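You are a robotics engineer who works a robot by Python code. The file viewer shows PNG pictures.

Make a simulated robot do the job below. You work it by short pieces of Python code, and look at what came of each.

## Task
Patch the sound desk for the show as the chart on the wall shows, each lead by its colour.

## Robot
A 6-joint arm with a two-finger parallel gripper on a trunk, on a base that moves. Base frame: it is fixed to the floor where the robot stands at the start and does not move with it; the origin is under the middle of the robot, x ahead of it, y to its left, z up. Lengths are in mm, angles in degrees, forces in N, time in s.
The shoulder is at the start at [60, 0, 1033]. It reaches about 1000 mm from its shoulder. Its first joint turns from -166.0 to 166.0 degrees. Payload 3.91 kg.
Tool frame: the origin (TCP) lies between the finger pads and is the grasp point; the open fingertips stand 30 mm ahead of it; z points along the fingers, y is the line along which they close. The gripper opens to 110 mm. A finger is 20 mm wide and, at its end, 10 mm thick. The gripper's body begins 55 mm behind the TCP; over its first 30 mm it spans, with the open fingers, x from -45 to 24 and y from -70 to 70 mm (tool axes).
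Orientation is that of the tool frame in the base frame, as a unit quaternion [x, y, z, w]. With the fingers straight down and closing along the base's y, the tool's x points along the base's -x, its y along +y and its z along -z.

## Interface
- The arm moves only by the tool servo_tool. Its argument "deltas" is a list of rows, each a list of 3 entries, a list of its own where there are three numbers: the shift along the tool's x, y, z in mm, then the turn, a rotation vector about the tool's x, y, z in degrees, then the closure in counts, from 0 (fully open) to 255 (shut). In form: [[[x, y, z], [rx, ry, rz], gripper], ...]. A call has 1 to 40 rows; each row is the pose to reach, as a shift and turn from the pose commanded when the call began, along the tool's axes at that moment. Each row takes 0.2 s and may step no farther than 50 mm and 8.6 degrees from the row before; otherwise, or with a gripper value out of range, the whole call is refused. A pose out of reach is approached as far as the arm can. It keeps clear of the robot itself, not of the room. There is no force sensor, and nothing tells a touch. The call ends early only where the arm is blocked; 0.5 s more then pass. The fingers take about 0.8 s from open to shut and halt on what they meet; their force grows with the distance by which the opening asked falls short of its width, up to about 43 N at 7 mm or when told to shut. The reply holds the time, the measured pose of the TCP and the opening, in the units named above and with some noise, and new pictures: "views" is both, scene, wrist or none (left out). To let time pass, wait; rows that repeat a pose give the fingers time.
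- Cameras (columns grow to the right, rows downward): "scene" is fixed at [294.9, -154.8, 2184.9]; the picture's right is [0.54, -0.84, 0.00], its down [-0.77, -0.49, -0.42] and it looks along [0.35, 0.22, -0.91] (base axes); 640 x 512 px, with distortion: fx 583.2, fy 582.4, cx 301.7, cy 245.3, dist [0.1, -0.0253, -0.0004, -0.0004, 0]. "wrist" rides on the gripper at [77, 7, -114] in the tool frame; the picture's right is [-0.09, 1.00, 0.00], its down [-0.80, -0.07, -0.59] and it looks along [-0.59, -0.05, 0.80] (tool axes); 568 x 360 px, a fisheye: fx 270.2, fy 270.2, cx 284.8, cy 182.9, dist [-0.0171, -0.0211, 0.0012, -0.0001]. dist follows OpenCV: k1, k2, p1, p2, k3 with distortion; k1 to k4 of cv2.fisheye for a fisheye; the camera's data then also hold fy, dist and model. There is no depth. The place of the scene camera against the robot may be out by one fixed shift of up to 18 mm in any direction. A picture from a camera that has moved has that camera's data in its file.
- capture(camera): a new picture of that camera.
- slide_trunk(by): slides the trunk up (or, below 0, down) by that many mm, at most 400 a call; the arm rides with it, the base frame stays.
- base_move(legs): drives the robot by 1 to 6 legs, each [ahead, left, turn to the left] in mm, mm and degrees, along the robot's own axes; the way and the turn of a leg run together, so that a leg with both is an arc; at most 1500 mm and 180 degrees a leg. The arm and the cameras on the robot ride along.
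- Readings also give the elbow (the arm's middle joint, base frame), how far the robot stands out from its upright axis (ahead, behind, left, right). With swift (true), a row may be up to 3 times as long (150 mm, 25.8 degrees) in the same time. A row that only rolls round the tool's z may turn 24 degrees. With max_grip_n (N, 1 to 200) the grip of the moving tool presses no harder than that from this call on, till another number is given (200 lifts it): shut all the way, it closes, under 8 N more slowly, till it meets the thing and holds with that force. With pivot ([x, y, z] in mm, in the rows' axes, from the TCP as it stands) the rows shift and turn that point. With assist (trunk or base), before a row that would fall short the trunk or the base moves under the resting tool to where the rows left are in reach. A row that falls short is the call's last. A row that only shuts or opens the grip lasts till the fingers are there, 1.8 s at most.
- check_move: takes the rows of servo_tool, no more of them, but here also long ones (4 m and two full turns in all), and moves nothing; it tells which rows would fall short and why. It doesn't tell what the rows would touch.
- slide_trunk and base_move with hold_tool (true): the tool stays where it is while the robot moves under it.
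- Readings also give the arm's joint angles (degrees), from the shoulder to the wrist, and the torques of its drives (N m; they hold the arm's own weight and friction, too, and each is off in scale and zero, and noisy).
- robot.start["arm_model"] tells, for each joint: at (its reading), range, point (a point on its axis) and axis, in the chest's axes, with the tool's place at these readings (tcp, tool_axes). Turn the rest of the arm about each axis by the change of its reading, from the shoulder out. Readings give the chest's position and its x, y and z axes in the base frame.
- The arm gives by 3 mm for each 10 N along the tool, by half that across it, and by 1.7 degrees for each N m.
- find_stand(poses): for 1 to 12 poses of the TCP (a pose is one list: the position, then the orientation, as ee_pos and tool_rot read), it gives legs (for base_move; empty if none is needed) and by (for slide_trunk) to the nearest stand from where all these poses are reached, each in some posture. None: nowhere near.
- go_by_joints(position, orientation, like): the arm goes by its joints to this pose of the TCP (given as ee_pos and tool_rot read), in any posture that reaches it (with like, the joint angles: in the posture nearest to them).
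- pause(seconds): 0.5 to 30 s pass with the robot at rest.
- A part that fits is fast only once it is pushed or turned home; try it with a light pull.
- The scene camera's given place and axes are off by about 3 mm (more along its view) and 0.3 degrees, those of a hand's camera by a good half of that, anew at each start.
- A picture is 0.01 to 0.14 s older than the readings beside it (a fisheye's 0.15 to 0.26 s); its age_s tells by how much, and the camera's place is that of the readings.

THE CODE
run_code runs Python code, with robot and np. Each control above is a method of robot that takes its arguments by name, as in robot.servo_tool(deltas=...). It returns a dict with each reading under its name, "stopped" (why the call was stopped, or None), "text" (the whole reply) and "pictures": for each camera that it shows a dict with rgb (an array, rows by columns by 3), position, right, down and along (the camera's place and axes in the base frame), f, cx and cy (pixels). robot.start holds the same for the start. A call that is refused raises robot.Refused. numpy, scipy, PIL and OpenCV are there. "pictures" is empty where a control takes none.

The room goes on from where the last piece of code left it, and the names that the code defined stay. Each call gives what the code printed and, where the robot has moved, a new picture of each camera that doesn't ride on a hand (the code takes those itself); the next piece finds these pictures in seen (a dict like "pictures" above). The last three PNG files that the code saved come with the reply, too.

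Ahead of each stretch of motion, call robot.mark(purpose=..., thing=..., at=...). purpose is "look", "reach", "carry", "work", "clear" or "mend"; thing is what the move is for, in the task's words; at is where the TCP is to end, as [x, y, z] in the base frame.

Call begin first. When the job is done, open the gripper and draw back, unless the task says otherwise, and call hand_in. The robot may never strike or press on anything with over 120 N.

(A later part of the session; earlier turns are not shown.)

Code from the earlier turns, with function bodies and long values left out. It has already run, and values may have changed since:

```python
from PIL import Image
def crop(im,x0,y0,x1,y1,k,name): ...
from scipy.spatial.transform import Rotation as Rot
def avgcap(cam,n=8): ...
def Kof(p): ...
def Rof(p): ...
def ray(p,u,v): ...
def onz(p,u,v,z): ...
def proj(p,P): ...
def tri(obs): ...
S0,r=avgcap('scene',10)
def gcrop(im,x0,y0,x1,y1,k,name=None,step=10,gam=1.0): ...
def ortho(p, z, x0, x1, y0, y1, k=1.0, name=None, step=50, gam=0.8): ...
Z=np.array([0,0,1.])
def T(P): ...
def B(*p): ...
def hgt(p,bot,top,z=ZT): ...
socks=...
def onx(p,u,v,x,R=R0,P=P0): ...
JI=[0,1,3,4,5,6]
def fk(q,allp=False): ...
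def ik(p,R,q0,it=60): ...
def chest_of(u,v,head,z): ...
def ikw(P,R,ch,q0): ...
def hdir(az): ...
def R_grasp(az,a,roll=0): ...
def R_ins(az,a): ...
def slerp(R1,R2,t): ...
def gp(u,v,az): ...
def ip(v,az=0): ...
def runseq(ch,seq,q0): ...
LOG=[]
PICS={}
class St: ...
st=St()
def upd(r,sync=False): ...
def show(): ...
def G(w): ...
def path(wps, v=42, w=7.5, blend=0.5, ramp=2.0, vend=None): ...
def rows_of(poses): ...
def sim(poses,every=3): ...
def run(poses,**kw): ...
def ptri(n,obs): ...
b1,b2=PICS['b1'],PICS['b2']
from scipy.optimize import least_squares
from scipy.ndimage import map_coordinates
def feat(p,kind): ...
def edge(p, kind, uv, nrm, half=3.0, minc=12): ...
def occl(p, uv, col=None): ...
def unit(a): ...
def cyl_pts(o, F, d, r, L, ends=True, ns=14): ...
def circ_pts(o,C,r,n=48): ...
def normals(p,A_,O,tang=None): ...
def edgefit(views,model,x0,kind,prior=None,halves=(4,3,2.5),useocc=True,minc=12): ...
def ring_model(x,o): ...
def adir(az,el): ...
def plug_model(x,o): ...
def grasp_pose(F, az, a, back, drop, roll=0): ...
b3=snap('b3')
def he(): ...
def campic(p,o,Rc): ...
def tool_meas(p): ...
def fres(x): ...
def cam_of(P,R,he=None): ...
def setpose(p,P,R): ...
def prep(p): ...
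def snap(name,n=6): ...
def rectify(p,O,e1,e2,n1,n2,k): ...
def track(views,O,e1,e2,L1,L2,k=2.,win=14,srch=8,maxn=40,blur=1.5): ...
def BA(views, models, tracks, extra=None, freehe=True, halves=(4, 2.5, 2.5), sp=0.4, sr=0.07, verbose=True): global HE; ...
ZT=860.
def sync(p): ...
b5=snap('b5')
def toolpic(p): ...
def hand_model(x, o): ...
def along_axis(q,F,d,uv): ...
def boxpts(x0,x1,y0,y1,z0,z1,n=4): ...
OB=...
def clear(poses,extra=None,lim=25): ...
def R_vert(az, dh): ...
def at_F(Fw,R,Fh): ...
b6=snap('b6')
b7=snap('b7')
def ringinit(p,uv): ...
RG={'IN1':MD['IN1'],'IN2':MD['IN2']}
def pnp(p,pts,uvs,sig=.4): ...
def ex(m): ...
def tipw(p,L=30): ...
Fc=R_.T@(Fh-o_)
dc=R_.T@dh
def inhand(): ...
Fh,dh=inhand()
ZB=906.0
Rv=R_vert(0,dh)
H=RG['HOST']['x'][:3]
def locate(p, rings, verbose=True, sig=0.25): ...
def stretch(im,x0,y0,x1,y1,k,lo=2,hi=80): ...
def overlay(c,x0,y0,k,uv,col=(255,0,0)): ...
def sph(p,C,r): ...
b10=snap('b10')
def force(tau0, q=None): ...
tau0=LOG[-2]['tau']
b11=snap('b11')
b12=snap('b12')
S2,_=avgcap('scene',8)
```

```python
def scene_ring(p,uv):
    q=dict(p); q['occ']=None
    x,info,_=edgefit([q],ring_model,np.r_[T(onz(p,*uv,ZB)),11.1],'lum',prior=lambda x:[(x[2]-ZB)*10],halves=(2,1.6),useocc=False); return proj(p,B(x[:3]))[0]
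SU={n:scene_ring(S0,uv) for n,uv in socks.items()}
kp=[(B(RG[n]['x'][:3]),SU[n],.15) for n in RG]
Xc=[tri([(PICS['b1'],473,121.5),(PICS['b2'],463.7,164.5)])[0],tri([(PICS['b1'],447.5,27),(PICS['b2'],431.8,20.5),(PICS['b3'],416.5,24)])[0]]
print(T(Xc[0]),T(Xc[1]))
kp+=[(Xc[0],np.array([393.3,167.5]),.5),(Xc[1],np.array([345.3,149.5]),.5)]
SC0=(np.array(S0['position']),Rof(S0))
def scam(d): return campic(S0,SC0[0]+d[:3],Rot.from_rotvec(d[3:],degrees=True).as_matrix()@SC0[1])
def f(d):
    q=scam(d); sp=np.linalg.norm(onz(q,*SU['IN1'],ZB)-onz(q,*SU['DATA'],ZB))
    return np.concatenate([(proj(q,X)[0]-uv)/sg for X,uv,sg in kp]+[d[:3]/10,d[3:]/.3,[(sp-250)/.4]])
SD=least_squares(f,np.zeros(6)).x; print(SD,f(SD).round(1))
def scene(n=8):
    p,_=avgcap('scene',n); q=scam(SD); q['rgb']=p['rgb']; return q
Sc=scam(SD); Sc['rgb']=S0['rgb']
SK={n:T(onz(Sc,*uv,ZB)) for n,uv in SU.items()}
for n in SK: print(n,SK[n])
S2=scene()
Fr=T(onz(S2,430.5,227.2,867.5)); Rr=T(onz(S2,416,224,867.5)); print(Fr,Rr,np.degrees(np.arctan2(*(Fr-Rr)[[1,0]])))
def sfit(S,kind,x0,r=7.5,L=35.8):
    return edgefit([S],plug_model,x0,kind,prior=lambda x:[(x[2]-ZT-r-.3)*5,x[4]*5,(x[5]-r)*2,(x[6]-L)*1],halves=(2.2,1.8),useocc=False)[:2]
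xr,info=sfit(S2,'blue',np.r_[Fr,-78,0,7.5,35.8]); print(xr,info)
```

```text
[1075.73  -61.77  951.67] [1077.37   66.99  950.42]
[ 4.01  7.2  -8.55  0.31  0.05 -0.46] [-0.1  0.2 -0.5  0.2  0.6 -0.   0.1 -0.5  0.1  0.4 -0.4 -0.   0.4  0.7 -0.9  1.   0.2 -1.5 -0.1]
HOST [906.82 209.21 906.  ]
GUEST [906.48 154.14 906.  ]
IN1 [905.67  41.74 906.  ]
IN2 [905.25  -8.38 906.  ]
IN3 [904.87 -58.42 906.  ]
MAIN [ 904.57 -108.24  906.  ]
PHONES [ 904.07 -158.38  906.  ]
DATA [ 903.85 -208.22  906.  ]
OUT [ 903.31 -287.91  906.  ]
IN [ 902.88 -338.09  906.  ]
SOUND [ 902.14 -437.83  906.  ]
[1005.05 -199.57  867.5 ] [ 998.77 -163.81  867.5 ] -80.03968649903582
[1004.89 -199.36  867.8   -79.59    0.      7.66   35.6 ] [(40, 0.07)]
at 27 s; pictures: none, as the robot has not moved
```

```python
OB['host plug']=(895,965,100,220,905,1015)
Pg,Rg=grasp_pose(B(xr[:3]),xr[3],33,23,6.3,2); print(T(Pg))
def release(Fw,Rv,w=30):
    P=at_F(Fw,Rv,Fh); return [(P,Rv,255),(P,Rv,G(w))]
rel=release(H,Rv)
_sv=(st.Pc,st.Rc,st.g); st.Pc,st.Rc,st.g=rel[-1]
Rm=slerp(Rv,Rg,.45)
ps=path([(st.Pc+B(-60,0,30),Rv,None,30),(B(850,10,1010),Rm,G(32)),(Pg+B(-12,15,70),Rg),(Pg+B(-2,5,42),Rg,None,20)])
st.Pc,st.Rc,st.g=_sv
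sim(ps); clear(ps[2:],None)
```

```text
[ 998.46 -169.07  892.09]
   0 [877. 209. 941.] [ -37.   35.   97. -103.   25.  121.] e0.0
   3 [827. 190. 971.] [-39.  27. 104. -91.  24. 106.] e0.0
   6 [836. 113. 988.] [-34.  23.  97. -40.  25.  33.] e0.0
   9 [ 850.   39. 1001.] [-25.  23.  85. -16.  42. -15.] e0.0
   12 [880. -24. 999.] [-19.  30.  74. -14.  57. -42.] e0.0
   15 [923. -77. 984.] [-15.  39.  62. -20.  68. -62.] e0.0
   18 [ 966. -130.  969.] [-13.  49.  51. -29.  75. -81.] e0.0
   21 [ 995. -163.  938.] [-11.  55.  45. -34.  75. -89.] e0.0
   22 [ 996. -164.  934.] [-11.  56.  45. -34.  75. -89.] e0.0
clear {('fing', 'host plug'): (24.7, 4), ('body', 'wall'): (15.5, 20), ('back', 'wall'): (15.9, 20)}
at 27 s; pictures: none, as the robot has not moved
```

```python
robot.mark(purpose='clear',thing='blue plug in stage HOST',at=T((rel[-1][0]+B(-60,0,30))).round().tolist() and (rel[-1][0]+B(-60,0,30)).round().tolist())
run(rel+ps[:3])
robot.mark(purpose='reach',thing='blue lead, second plug',at=Pg.round().tolist())
run(ps[3:])
c1=snap('c1')
gcrop(c1['rgb'],0,0,568,360,2,'a.png',20,.8)
gcrop(c1['rgb'],240,30,480,215,6,'b.png',10,.8)
```

```text
t 29.2 TCP(table) [838.35 205.93 960.2 ] meas-cmd [ 2.62  0.87 -2.03] rot [-0.07 -0.16 -0.23] w 29.3 stopped None
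   q [-39.1  30.1 102.2 -99.3  26.5 117.9] tau [ -0.44 -17.27  -6.24  -0.19   0.71  -0.08] chest [230.19 -28.19 907.3 ]
t 33.8 TCP(table) [ 997.34 -162.37  934.2 ] meas-cmd [0.87 1.7  0.11] rot [ 0.01 -0.34 -0.24] w 31.8 stopped None
   q [-10.6  55.8  45.5 -33.8  74.7 -88.3] tau [ -0.53 -28.51  -7.48  -1.43   0.12  -0.03] chest [230.98 -30.61 906.6 ]
at 34 s; pictures: scene, a.png, b.png
```

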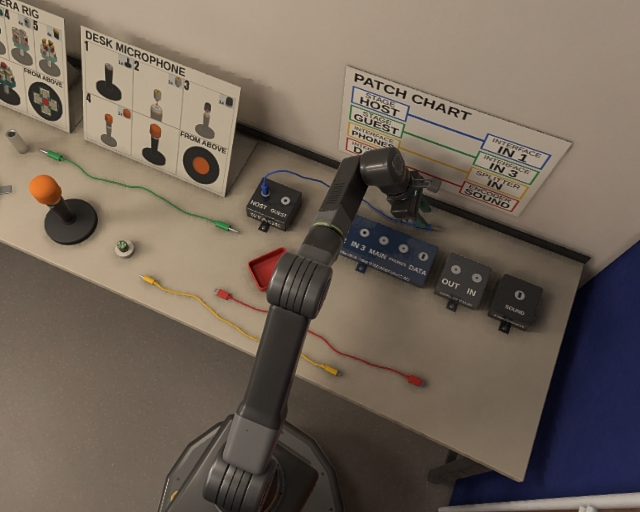

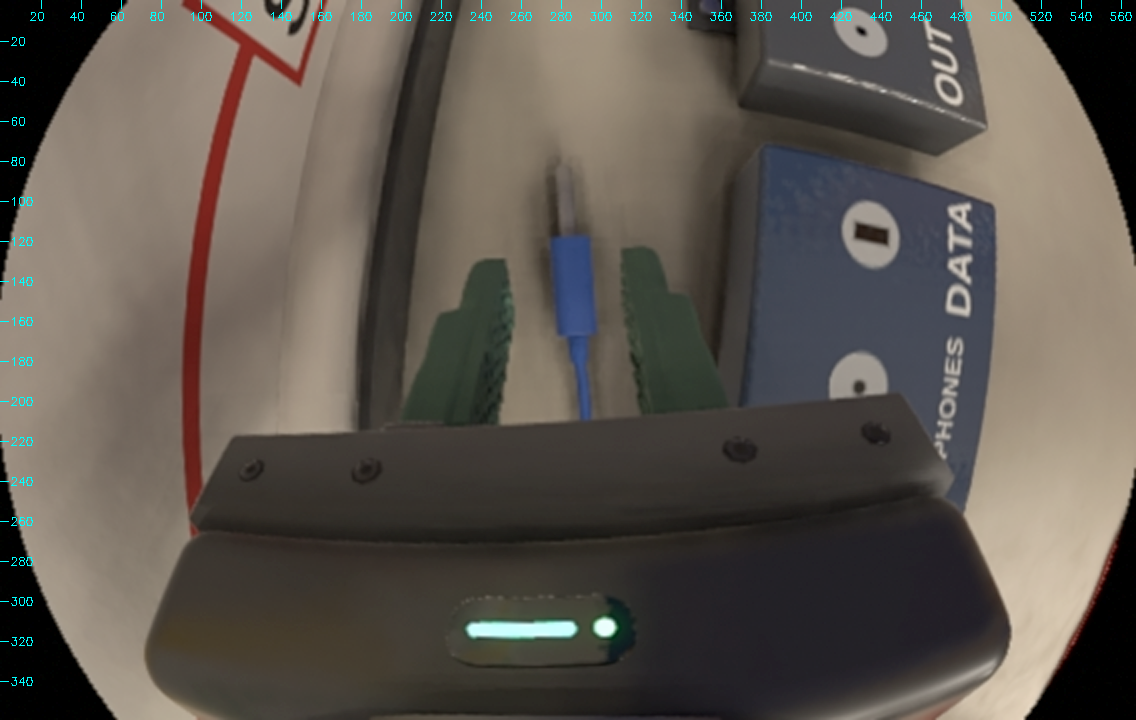

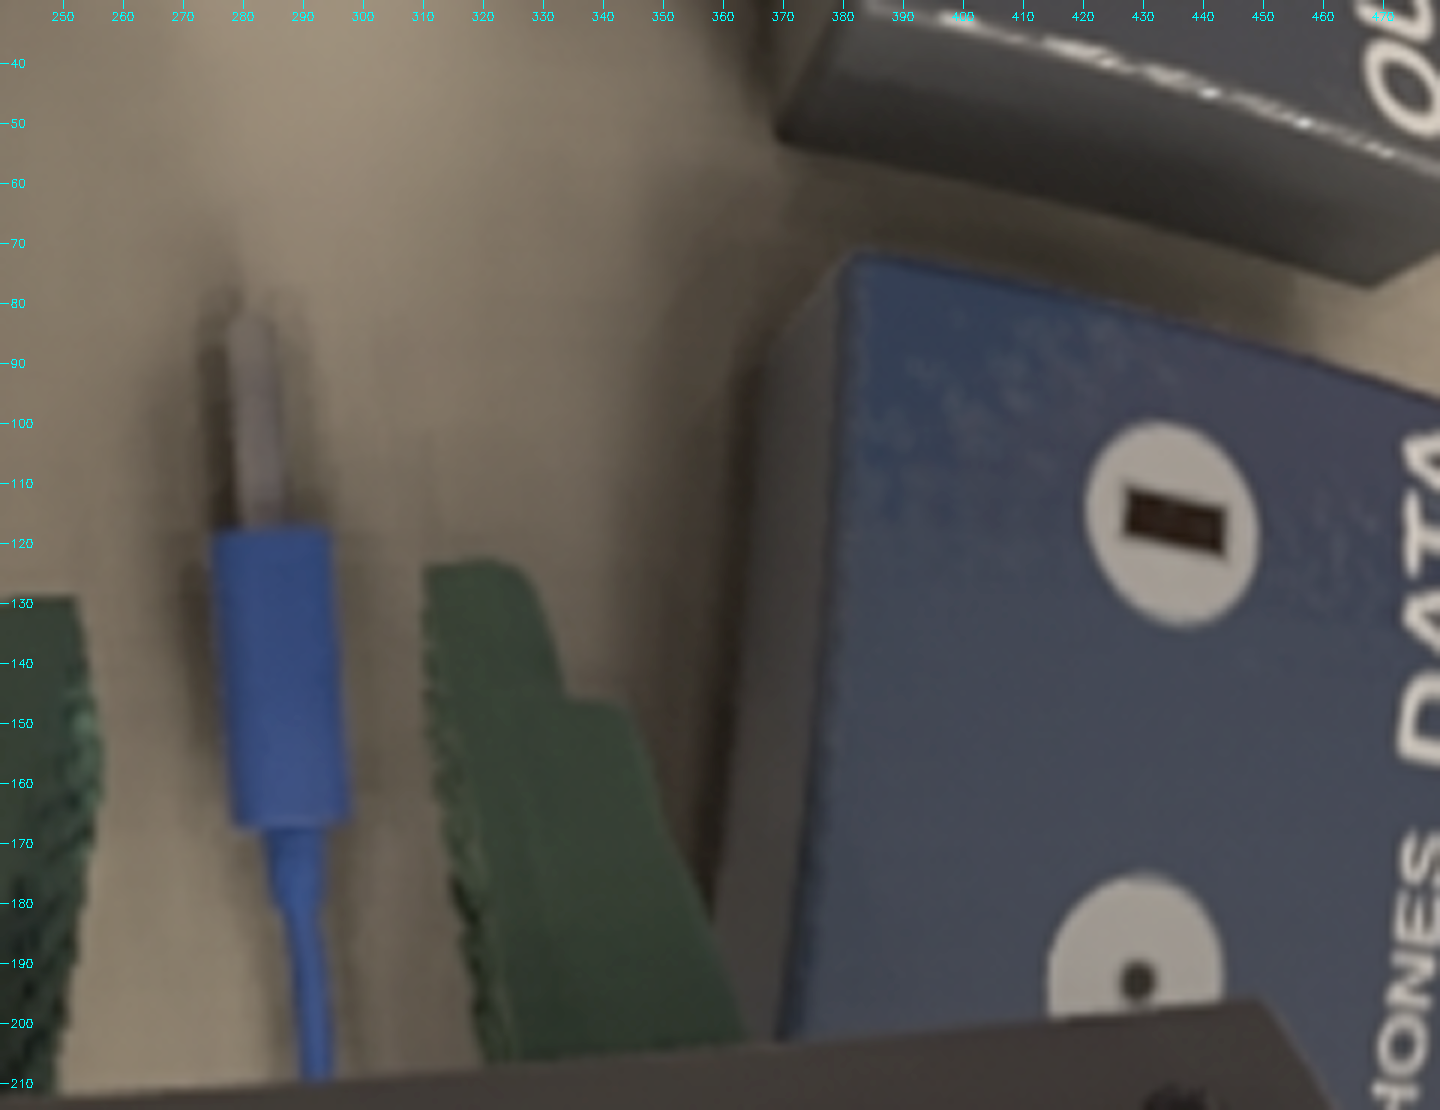

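```python
RX={n:np.r_[SK[n],11.1] for n in SK}
for n in RG: RX[n]=RG[n]['x'].copy()
locate(c1,[RX[n] for n in ('DATA','PHONES','OUT')])
S2['occ']=np.zeros((360,568),np.uint8)
print(edgefit([c1],plug_model,xr,'blue',prior=lambda x:[(x[2]-867.4)*10,x[4]*3])[:2])
x2,info,_=edgefit([c1,S2],plug_model,xr,'blue',halves=(2.5,2),useocc=False); print(x2,info)
xr2=edgefit([c1],plug_model,xr,'blue',prior=lambda x:[(x[2]-867.4)*10,x[4]*3])[0]
print('tip',along_axis(c1,B(xr2[:3]),adir(xr2[3],0),(281.3,81.5)))
```

```text
locate [-0.37 -1.5   0.29] [ 0.    0.02 -0.03] [(np.int64(48), 0.09), (np.int64(23), 0.05), (np.int64(48), 0.05)]
(array([1004.99, -200.15,  867.4 ,  -79.91,    0.  ,    7.39,   36.6 ]), [(40, 0.11)])
[1004.89 -199.94  868.21  -80.05    1.74    7.41   36.2 ] [(40, 0.08), (40, 0.14)]
tip (np.float64(29.613229234115483), array([0.12, 0.04, 0.01]))
at 34 s; pictures: none, as the robot has not moved
```

```python
sync(c1)
Pg,Rg=grasp_pose(B(xr2[:3]),xr2[3],33,23,6.0,2)
run(path([(Pg+B(0,2,15),Rg,None,25),(Pg,Rg,None,14)])+[(Pg,Rg,255)])
c2=snap('c2'); locate(c2,[RX[n] for n in ('DATA','PHONES','OUT')])
print('true-target',T(c2['Pt']-Pg),T(Rot.from_matrix(c2['Rt']@Rg.T).as_rotvec(degrees=True)))
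gcrop(c2['rgb'],0,0,568,360,2,'a.png',20,.8)
Image.fromarray(np.hstack([gcrop(p['rgb'],235,55,335,215,6,None,10,.7) for p in (b5,c2)])).save('b.png')
def take(p,F,d):
    global Fc,dc,Fh,dh
    Fc=Rof(p).T@(F-p['position']); dc=Rof(p).T@d; Fh,dh=inhand(); print('in hand',Fh,dh,np.degrees(np.arctan2(dh[2],dh[0])),'range',np.linalg.norm(Fc))
take(c2,B(xr2[:3]),adir(xr2[3],0)); print(proj(toolpic(c2),[Fh+dh*30,Fh,Fh-dh*35.8]))
```

```text
t 35.8 TCP(table) [ 999.93 -169.47  891.2 ] meas-cmd [ 1.21  0.36 -0.79] rot [-0.12  0.26  0.66] w 13.6 stopped None
   q [-10.1  58.2  48.1 -34.8  70.6 -86.5] tau [ -0.05 -27.1   -7.01  -1.16   0.15  -0.02] chest [230.78 -30.58 906.6 ]
locate [-0.15 -1.05  0.15] [-0.    0.01 -0.15] [(np.int64(48), 0.07), (np.int64(18), 0.05)]
true-target [ 0.07  0.39 -0.64] [-0.21  0.25  0.45]
in hand [13.12  0.25 37.2 ] [0.84 0.01 0.55] 33.15185757638212 range 160.85979411090472
[[277.61  69.01]
 [280.89 115.86]
 [285.09 176.24]]
at 36 s; pictures: scene, a.png, b.png
```

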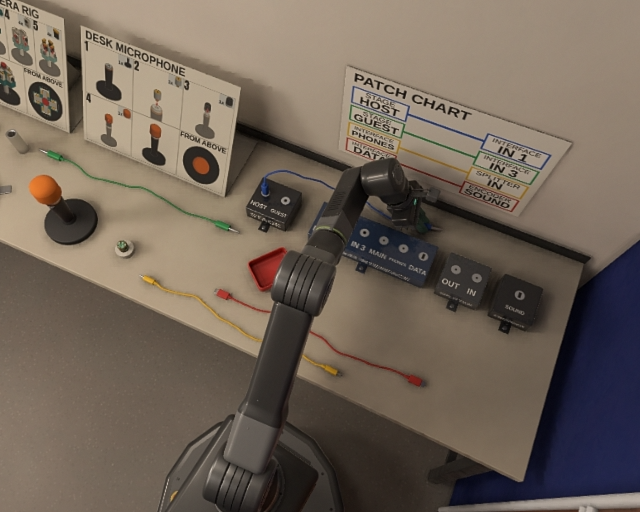

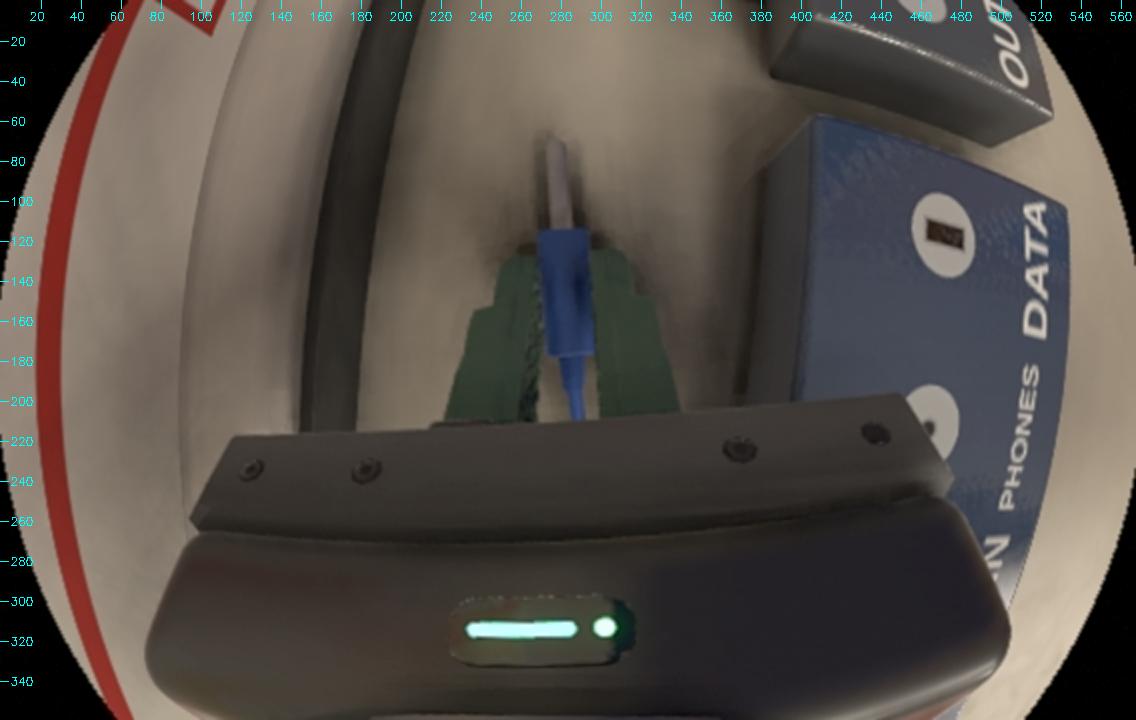

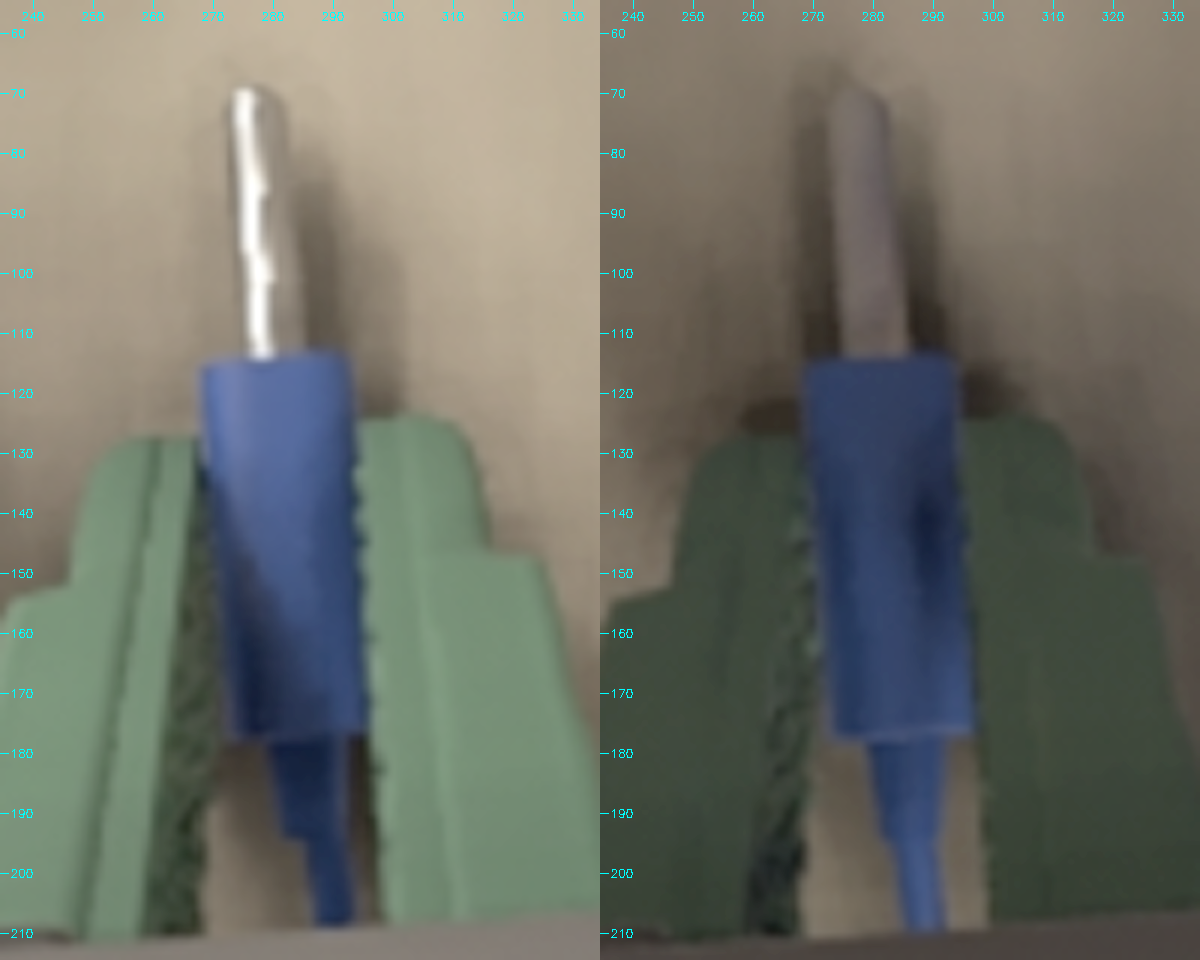

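```python
Fc*=161.3/np.linalg.norm(Fc); Fh,dh=inhand()
sync(c2); H=RX['IN1'][:3]; Rv=R_vert(-8,dh)
def Rs(t): return slerp(st.Rc,Rv,t)
ps=path([(at_F((998,-192,915),Rs(.03),Fh),Rs(.03),None,30),(at_F((985,-120,968),Rs(.5),Fh),Rs(.5)),(at_F((950,20,965),Rs(.95),Fh),Rs(.95)),(at_F(H+[0,0,38],Rv,Fh),Rv,None,22)])
sim(ps); plugp=np.array([Fh+dh*t for t in (30,0,-35)]); clear(ps,plugp)
```

```text
0 [ 998. -168.  898.] [-10.  57.  48. -34.  71. -86.] e0.0
   3 [ 990. -153.  950.] [-10.  53.  46. -28.  74. -80.] e0.0
   6 [ 984. -133.  972.] [-10.  48.  49. -19.  70. -65.] e0.0
   9 [ 978. -111.  992.] [-10.  42.  55. -13.  61. -49.] e0.0
   12 [ 965.  -76. 1001.] [-12.  37.  65. -11.  48. -29.] e0.0
   15 [ 948.  -30. 1000.] [-17.  32.  77. -20.  31.   2.] e0.0
   18 [928.  17. 997.] [-20.  30.  92. -64.  17.  67.] e0.0
   21 [886.  43. 978.] [ -19.   27.  102. -106.   17.  116.] e0.0
   22 [881.  45. 975.] [ -19.   27.  103. -108.   18.  119.] e0.0
clear {('body', 'wall'): (14.1, 0), ('body', 'iface'): (12.7, 0), ('back', 'wall'): (14.5, 0), ('fing', 'table'): (7.4, 0), ('fing', 'iface'): (20.2, 1), ('plug', 'table'): (14.2, 0), ('body', 'host plug'): (15.8, 18), ('plug', 'iface'): (9.0, 22), ('fing', 'host plug'): (24.2, 22)}
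at 36 s; pictures: none, as the robot has not moved
```

```python
robot.mark(purpose='carry',thing='blue lead, plug to interface IN 1',at=at_F(H,Rv,Fh).round().tolist())
run(ps)
c3=snap('c3'); locate(c3,[RX[n] for n in ('IN1','IN2','IN3','GUEST')])
print('tip',tipw(c3),'socket',H); print(proj(toolpic(c3),[Fh+dh*30,Fh,Fh-dh*35.8]))
gcrop(c3['rgb'],0,0,568,360,2,'a.png',20,.8)
gcrop(c3['rgb'],230,30,330,210,6,'b.png',10,.7)
```

```text
t 40.8 TCP(table) [882.29  44.72 975.4 ] meas-cmd [ 1.01 -0.42 -0.05] rot [ 0.21 -0.06 -0.02] w 13.7 stopped None
   q [ -19.1   27.5  102.9 -108.1   17.4  119.8] tau [  0.   -17.49  -6.32   0.03   0.57  -0.1 ] chest [230.57 -29.14 907.2 ]
locate [ 0.56 -0.41  0.25] [-0.12 -0.   -0.19] [(np.int64(48), 0.09), (np.int64(48), 0.17), (np.int64(48), 0.14), (np.int64(48), 0.06)]
tip (array([907.73,  42.2 , 914.66]), array([-0.,  0., -1.])) socket [905.43  41.71 906.04]
[[277.61  69.13]
 [280.89 115.86]
 [285.08 176.08]]
at 41 s; pictures: scene, a.png, b.png
```

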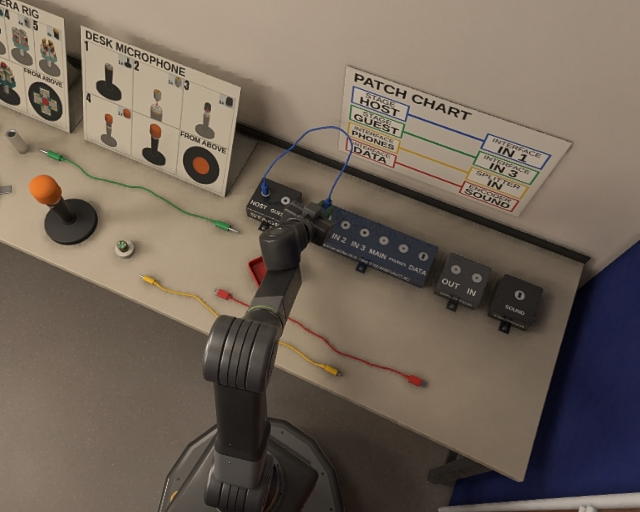

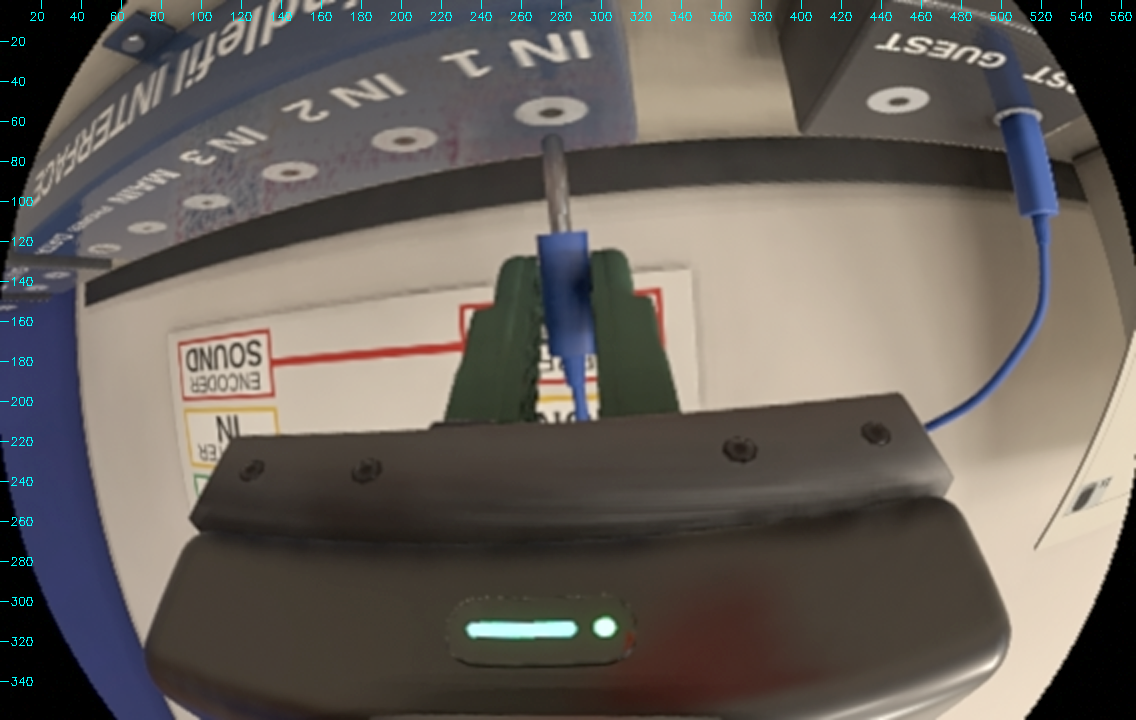

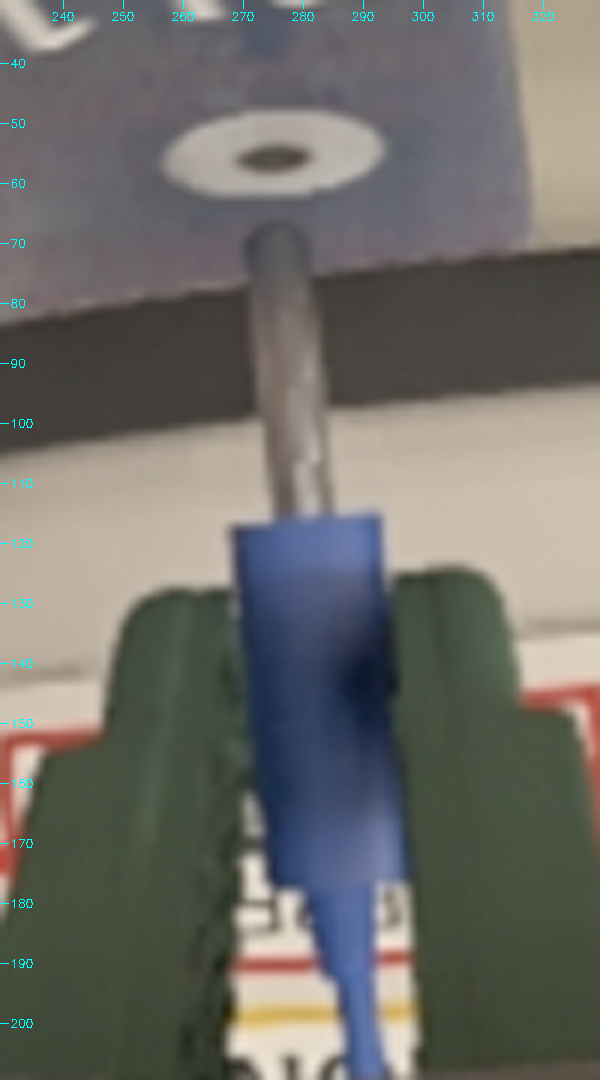

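```python
Image.fromarray(np.hstack([gcrop(p['rgb'],260,58,305,205,9,None,10,.7) for p in (b6,b7,c2,c3)])).save('a.png')
S3=scene()
c=gcrop(S3['rgb'],250,115,370,235,9,None,10,.6)
overlay(c,250,115,9,proj(S3,[c3['Pt']+c3['Rt']@(Fh+dh*t) for t in (30,0,-35.8,-46,-60)]))
overlay(c,250,115,9,proj(S3,[B(RX['HOST'][:3])+Z*t for t in (0,35.8,46,60)]))
Image.fromarray(c).save('b.png')
```

```text
at 41 s; pictures: a.png, b.png
```

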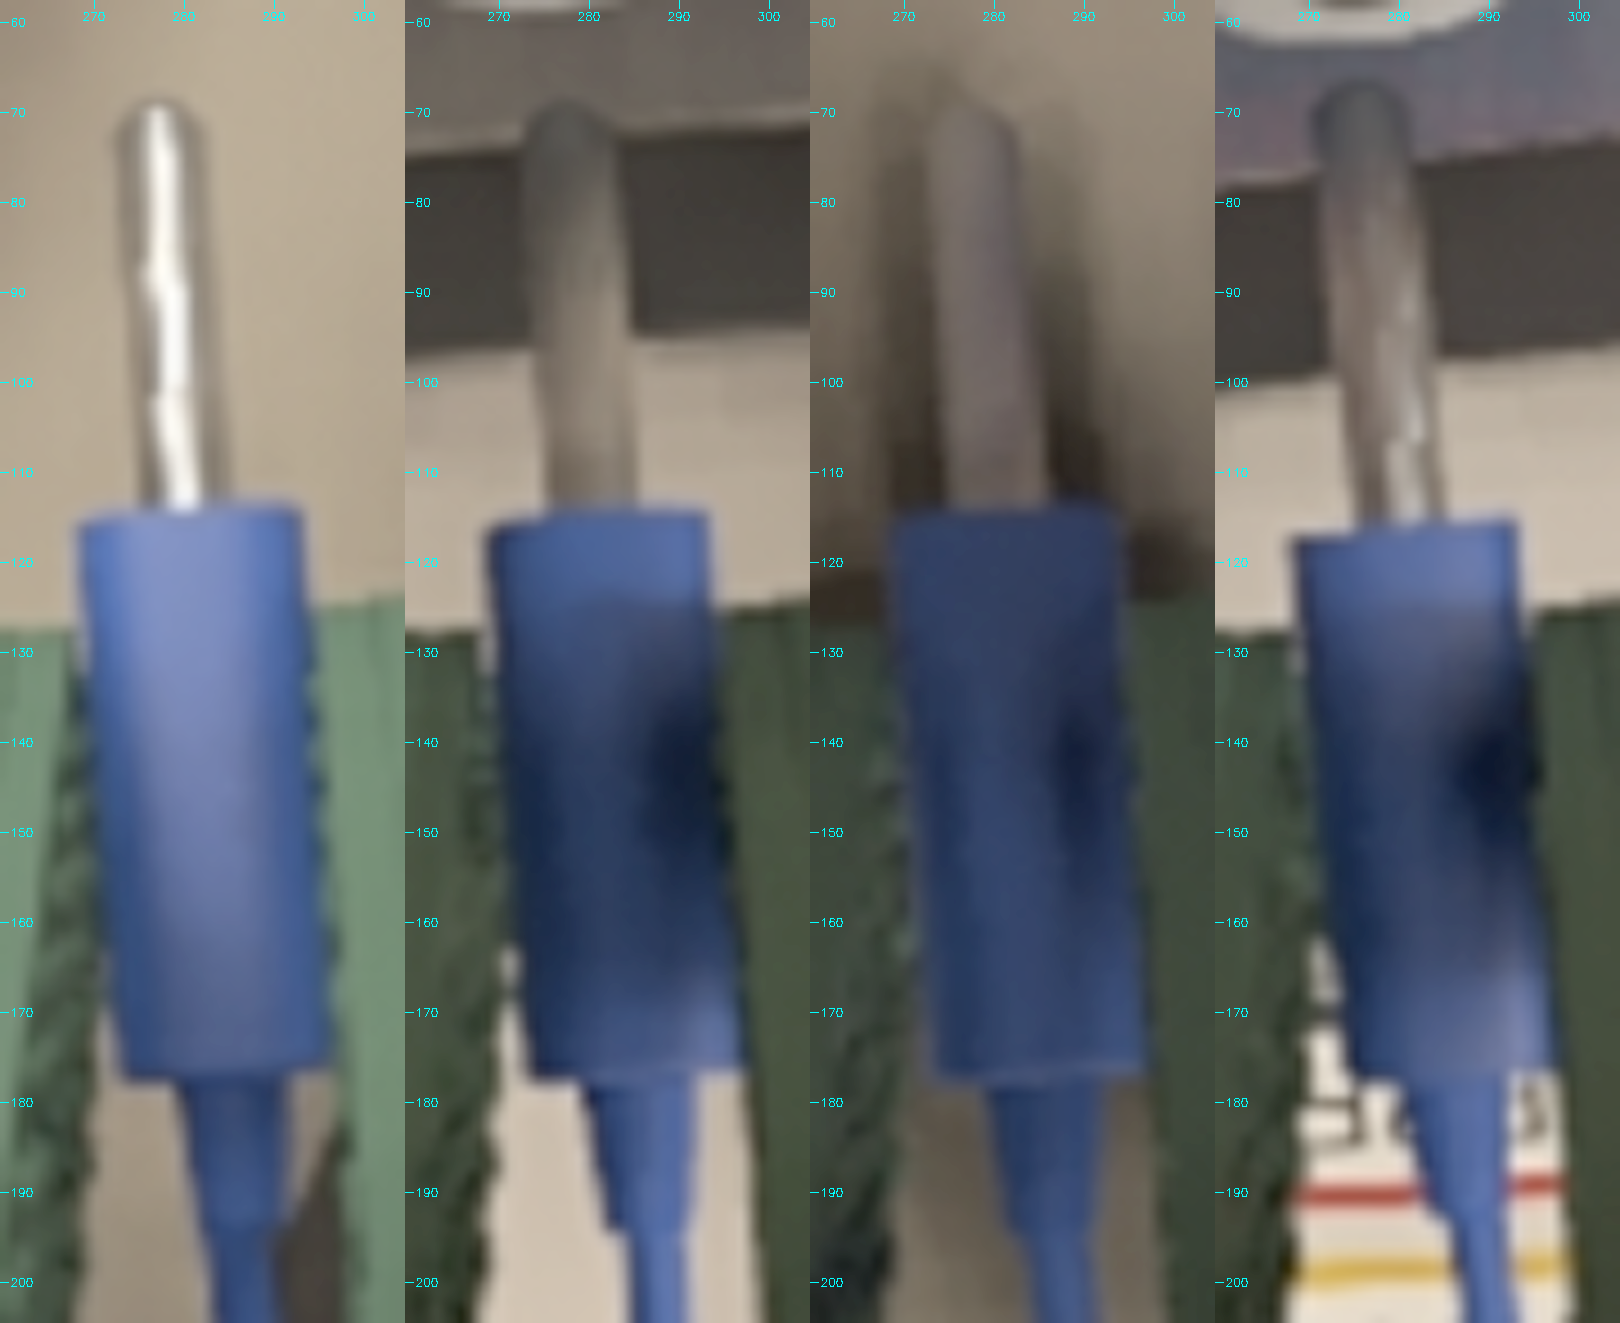

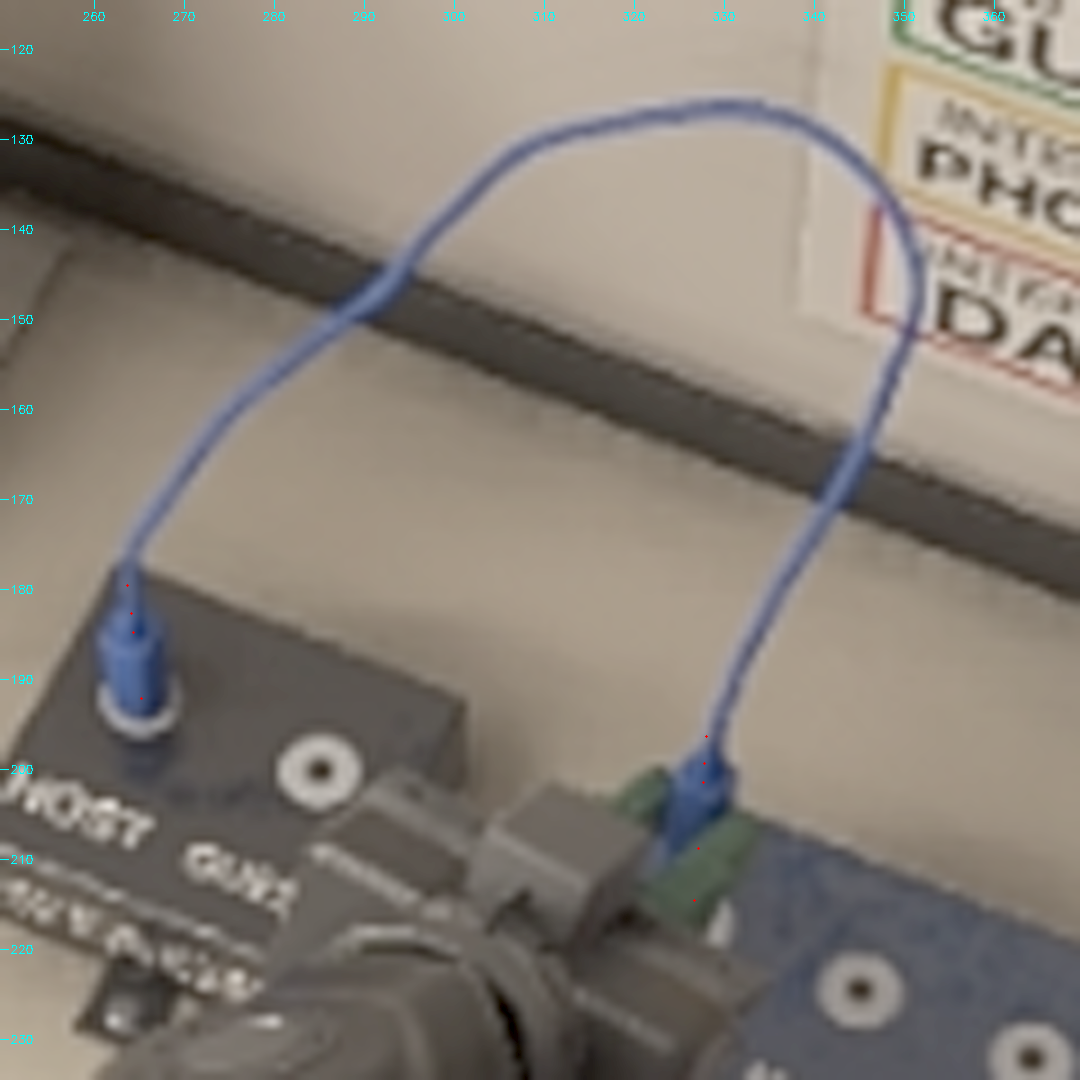

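```python
def dvec(th,la): th,la=np.radians([th,la]); return np.array([np.cos(th)*np.cos(la),np.sin(la),np.sin(th)*np.cos(la)])
def outline(x,o,r=7.5,L=35.8,rp=3.175,Lp=30):
    # x: front centre (tool), angle, side angle -> silhouette points, outward directions, labels
    F=np.array(x[:3]); d=dvec(x[3],x[4]); w=o-F; e1=unit(w-d*(w@d)); e2=np.cross(d,e1); A_=[];O=[];lab=[]
    for sg in (1,-1):
        for t in np.linspace(1.5,5.5,4): A_.append(F-d*t+sg*r*e2); O.append(sg*e2); lab.append('bf%d'%sg)
        for t in np.linspace(2,Lp-rp,12): A_.append(F+d*t+sg*rp*e2); O.append(sg*e2); lab.append('p%d'%sg)
    C=F+d*(Lp-rp); v=unit(o-C); a1=unit(d-v*(d@v)); a2=np.cross(v,a1)
    for ph in np.radians(np.linspace(-45,45,7)): n=np.cos(ph)*a1+np.sin(ph)*a2; A_.append(C+rp*n); O.append(n); lab.append('tip')
    for E,dd,nm in ((F,d,'front'),(F-d*L,-d,'rear')):
        side=1 if (o-E)@dd<0 else -1
        for ph in np.radians([-58,-50,-42,42,50,58]): A_.append(E+r*(side*np.cos(ph)*e1+np.sin(ph)*e2)); O.append(dd); lab.append(nm)
    for ph in np.radians([-15,0,15]): A_.append(F+r*(np.cos(ph)*e1+np.sin(ph)*e2)); O.append(d); lab.append('fnear')
    for ph in np.radians([-15,0,15]): A_.append(F-d*L+r*(np.cos(ph)*e1+np.sin(ph)*e2)); O.append(-d); lab.append('rnear')
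    return np.array(A_),np.array(O),np.array(lab)
def anyedge(p,uv,nr,half=2.):
    t=np.arange(-half,half+.01,.1); im=p['rgb'].astype(np.float32); out=[]
    for a,n in zip(uv,nr):
        xy=a[None]+t[:,None]*n[None]; y=np.stack([map_coordinates(im[...,c],[xy[:,1],xy[:,0]],order=1) for c in range(3)],1)
        g=np.linalg.norm(y[10:]-y[:-10],axis=1); tt=t[5:-5]; k=g.argmax(); wv=np.clip(g-.6*g[k],0,None)
        out.append(((wv*tt).sum()/wv.sum(),g[k]) if 0<k<len(g)-1 else (np.nan,0))
    return np.array(out)
def meas(p,x,**kw):
    q=toolpic(p); A_,O,lab=outline(x,q['position'],**kw); uv,nr=normals(q,A_,O); e=anyedge(p,uv,nr); return uv,nr,e,lab
o_,R_=cam_of(np.zeros(3),np.eye(3)); xref=np.r_[Fh,np.degrees(np.arctan2(dh[2],dh[0])),np.degrees(np.arcsin(dh[1]))]
for n in ('b6','b7','b8','c2'):
    uv,nr,e,lab=meas(PICS[n],xref); print(n,{l:round(float(np.nanmedian(e[lab==l,0])),2) for l in dict.fromkeys(lab.tolist())})
for th in (4,8,12,16):
    piv=Fh-dh*20; x=np.r_[piv+dvec(xref[3]-th,xref[4]-1)*20,xref[3]-th,xref[4]-1]
    uv,nr,e,lab=meas(c3,x); print('c3',th,{l:round(float(np.nanmedian(e[lab==l,0])),2) for l in dict.fromkeys(lab.tolist())})
```

```text
b6 {'bf1': -0.41, 'p1': -0.63, 'bf-1': 0.33, 'p-1': 0.4, 'tip': -0.49, 'front': -0.05, 'rear': 0.92, 'fnear': -0.12, 'rnear': -0.01}
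b7 {'bf1': -0.41, 'p1': -0.3, 'bf-1': 0.18, 'p-1': 0.35, 'tip': 0.25, 'front': -0.5, 'rear': 0.85, 'fnear': -0.62, 'rnear': -0.75}
b8 {'bf1': -0.43, 'p1': -0.24, 'bf-1': 0.16, 'p-1': 0.24, 'tip': 0.28, 'front': -0.5, 'rear': 0.84, 'fnear': -0.57, 'rnear': -1.04}
c2 {'bf1': 0.74, 'p1': -0.21, 'bf-1': 0.58, 'p-1': 0.23, 'tip': -0.16, 'front': 0.07, 'rear': 0.41, 'fnear': -0.76, 'rnear': -0.07}
c3 4 {'bf1': 0.03, 'p1': -0.09, 'bf-1': -0.13, 'p-1': 0.39, 'tip': 0.97, 'front': -1.14, 'rear': 0.4, 'fnear': -1.01, 'rnear': 0.24}
c3 8 {'bf1': 0.05, 'p1': 0.04, 'bf-1': -0.33, 'p-1': 0.09, 'tip': -0.22, 'front': -0.9, 'rear': 0.09, 'fnear': -0.9, 'rnear': 0.01}
c3 12 {'bf1': 0.06, 'p1': 0.16, 'bf-1': -0.52, 'p-1': -0.25, 'tip': -1.03, 'front': -0.86, 'rear': -0.11, 'fnear': -0.14, 'rnear': -0.11}
code42:31: RuntimeWarning: All-NaN slice encountered
  uv,nr,e,lab=meas(c3,x); print('c3',th,{l:round(float(np.nanmedian(e[lab==l,0])),2) for l in dict.fromkeys(lab.tolist())})
c3 16 {'bf1': 0.06, 'p1': 0.16, 'bf-1': -0.69, 'p-1': -0.54, 'tip': nan, 'front': -0.97, 'rear': -0.17, 'fnear': 0.83, 'rnear': -0.31}
at 41 s; pictures: none, as the robot has not moved
```

```python
uv,nr,e,lab=meas(b7,xref); BI={l:float(np.nanmedian(e[lab==l,0])) for l in dict.fromkeys(lab.tolist())}
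def refit(p,x0,piv,back=20,bias=None,skip=('rear','rnear'),**kw):
    q=toolpic(p); x=np.array(x0,float)
    for it in range(3):
        uv,nr,e,lab=meas(p,x,**kw); ok=~np.isnan(e[:,0])&(e[:,1]>8)&~np.isin(lab,skip); bi=np.array([(bias or {}).get(l,0) for l in lab]); tg=uv+(np.nan_to_num(e[:,0])-bi)[:,None]*nr
        def f(x):
            d=dvec(x[3],x[4]); c=np.array(x[:3])-d*back-piv
            return np.r_[((proj(q,outline(x,q['position'],**kw)[0])-tg)*nr).sum(1)[ok]/.3,c[1]/.5,(c@d)/.7,(c@np.cross(d,[0,1,0]))/.5]
        so=least_squares(f,x,loss='soft_l1'); x=so.x
    print('fit',x,'sd',np.sqrt(np.diag(np.linalg.inv(so.jac.T@so.jac))),'res',np.median(np.abs(so.fun)).round(2),'pivot off',np.array(x[:3])-dvec(x[3],x[4])*back-piv); return x
piv=Fh-dh*20
x3=refit(c3,np.r_[piv+dvec(xref[3]-8,xref[4]-1)*20,xref[3]-8,xref[4]-1],piv,bias=BI)
print(xref)
for n,o in dict(near=[(b1,207,71),(b2,128,98.5),(b3,52,133.5)],right=[(b1,236,33),(b2,163.5,52),(b3,88.5,72)],left=[(b1,161,45),(b2,89,66)]).items(): ptri(n,o)
print([T(onz(Sc,*uv,890)) for uv in ((282,246.5),(297,270),(262,291),(247.5,263))])
```

```text
fit [13.99  0.11 35.12 25.38 -0.76] sd [0.13 0.05 0.37 0.52 0.19] res 0.47 pivot off [-0.29  0.31 -0.11]
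[12.95  0.22 37.6  33.15  0.46]
near [756.65  49.3  880.45] [array([ 0.05, -0.82]), array([-1.35, -1.01]), array([1.6 , 1.97])]
right [794.79 112.99 863.7 ] [array([-0.05,  1.55]), array([ 0.17, -2.4 ]), array([-0.18,  0.66])]
left [678.31 113.5  883.27] [array([-0.13, -1.14]), array([0.19, 1.26])]
[array([794.93, 110.37, 890.  ]), array([753.83,  51.36, 890.  ]), array([671.56, 103.83, 890.  ]), array([721.39, 167.01, 890.  ])]
at 41 s; pictures: none, as the robot has not moved
```

```python
def sethand(x):
    global Fh,dh,Fc,dc
    Fh=np.array(x[:3]); dh=dvec(x[3],x[4]); o_,R_=cam_of(np.zeros(3),np.eye(3)); Fc=R_.T@(Fh-o_); dc=R_.T@dh
sethand(x3); print('tip now',tipw(c3))
sync(c3); dmid=dvec(29,0); Rv=R_vert(-8,dmid)
Pt=B(H+[0,0,2])-Rv@(Fh+dh*30)
run(path([(Pt,Rv,None,8)],w=3,ramp=1))
c4=snap('c4'); locate(c4,[RX[n] for n in ('IN1','IN2','IN3','GUEST')])
x4=refit(c4,x3,piv,bias=BI,skip=('rear','rnear','tip'))
print('tip',tipw(c4),'socket',H)
Image.fromarray(np.hstack([gcrop(p['rgb'],250,45,310,205,7,None,10,.7) for p in (c3,c4)])).save('a.png')
```

```text
tip now (array([901.  ,  42.41, 915.44]), array([-0.14, -0.  , -0.99]))
t 42.3 TCP(table) [882.37  44.61 966.5 ] meas-cmd [-1.28 -0.46 -0.74] rot [ 0.15 -0.04  0.46] w 13.7 stopped None
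   q [ -16.2   28.4  104.  -130.3   18.8  140.2] tau [ -0.53 -16.82  -6.29   0.26   1.03  -0.07] chest [230.65 -29.26 907.2 ]
locate [-0.7  -1.57 -0.47] [-0.11  0.01 -0.38] [(np.int64(45), 0.1), (np.int64(48), 0.15), (np.int64(48), 0.12), (np.int64(48), 0.07)]
fit [12.9   0.03 36.53 30.15 -0.78] sd [0.51 0.06 0.7  2.36 0.25] res 0.47 pivot off [-0.61  0.24 -0.18]
tip (array([903.94,  40.65, 907.57]), array([-0.06, -0.  , -1.  ])) socket [905.43  41.71 906.04]
at 42 s; pictures: scene, a.png
```

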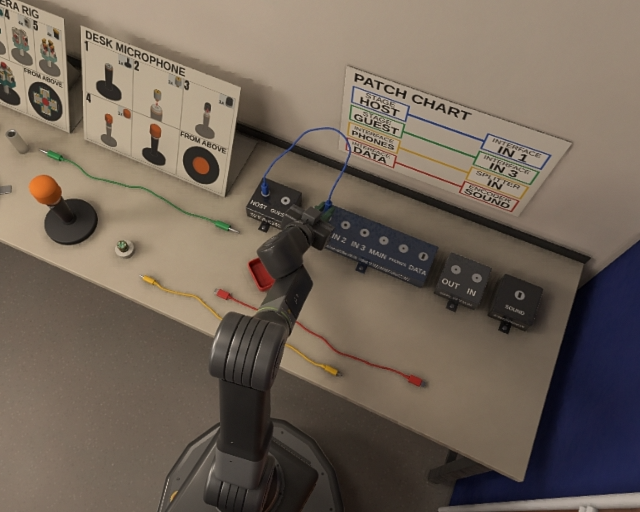

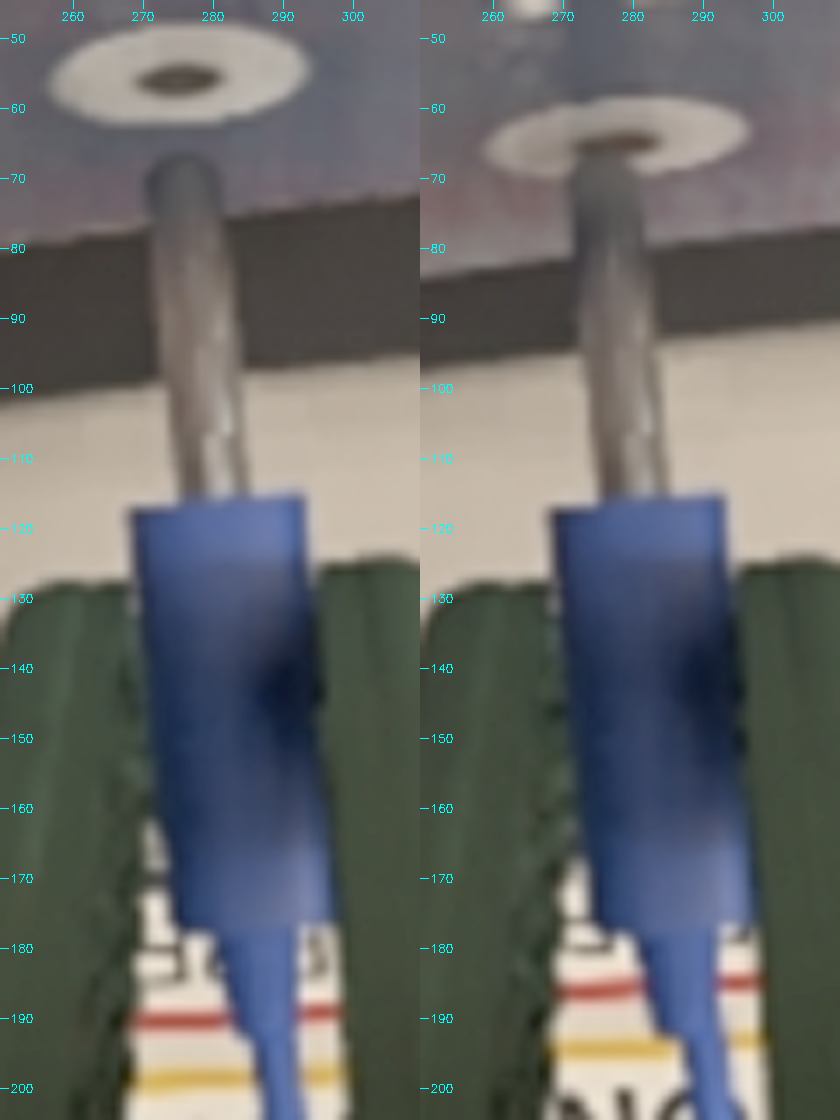

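```python
sync(c4); tau0=st.tau.copy()
robot.mark(purpose='work',thing='blue plug, push into interface IN 1',at=(B(H+[0,0,20])-Rv@piv).round().tolist())
P1=B(H+[0,0,.5])-Rv@(Fh+dh*30); P2=B(H+[0,0,-4])-Rv@(Fh+dh*30); P3=B(H+[0,0,50-12])-Rv@piv
run([(P1,Rv,255),((P1+P2)/2,Rv,255),(P2,Rv,255),((P2+P3)/2,Rv,255),(P3,Rv,255)])
print(force(tau0))
c5=snap('c5'); locate(c5,[RX[n] for n in ('IN2','IN3','GUEST')])
print('pivot',T(c5['Pt']+c5['Rt']@piv),'socket',H)
Image.fromarray(np.hstack([gcrop(p['rgb'],250,45,310,205,7,None,10,.7) for p in (c4,c5)])).save('a.png')
```

```text
t 43.7 TCP(table) [883.49  45.47 954.2 ] meas-cmd [2.98 0.32 0.55] rot [-0.09 -0.9  -0.01] w 13.7 stopped None
   q [ -15.7   29.7  104.3 -136.    20.4  145.6] tau [ -0.46 -16.89  -3.15   0.23   0.22  -0.05] chest [230.95 -29.3  907.2 ]
[8.26 1.13 0.62]
locate [-0.3  -1.02 -0.01] [-0.17  0.13 -0.16] [(np.int64(48), 0.17), (np.int64(48), 0.15), (np.int64(48), 0.08)]
pivot [908.86  41.8  946.36] socket [905.43  41.71 906.04]
at 44 s; pictures: scene, a.png
```

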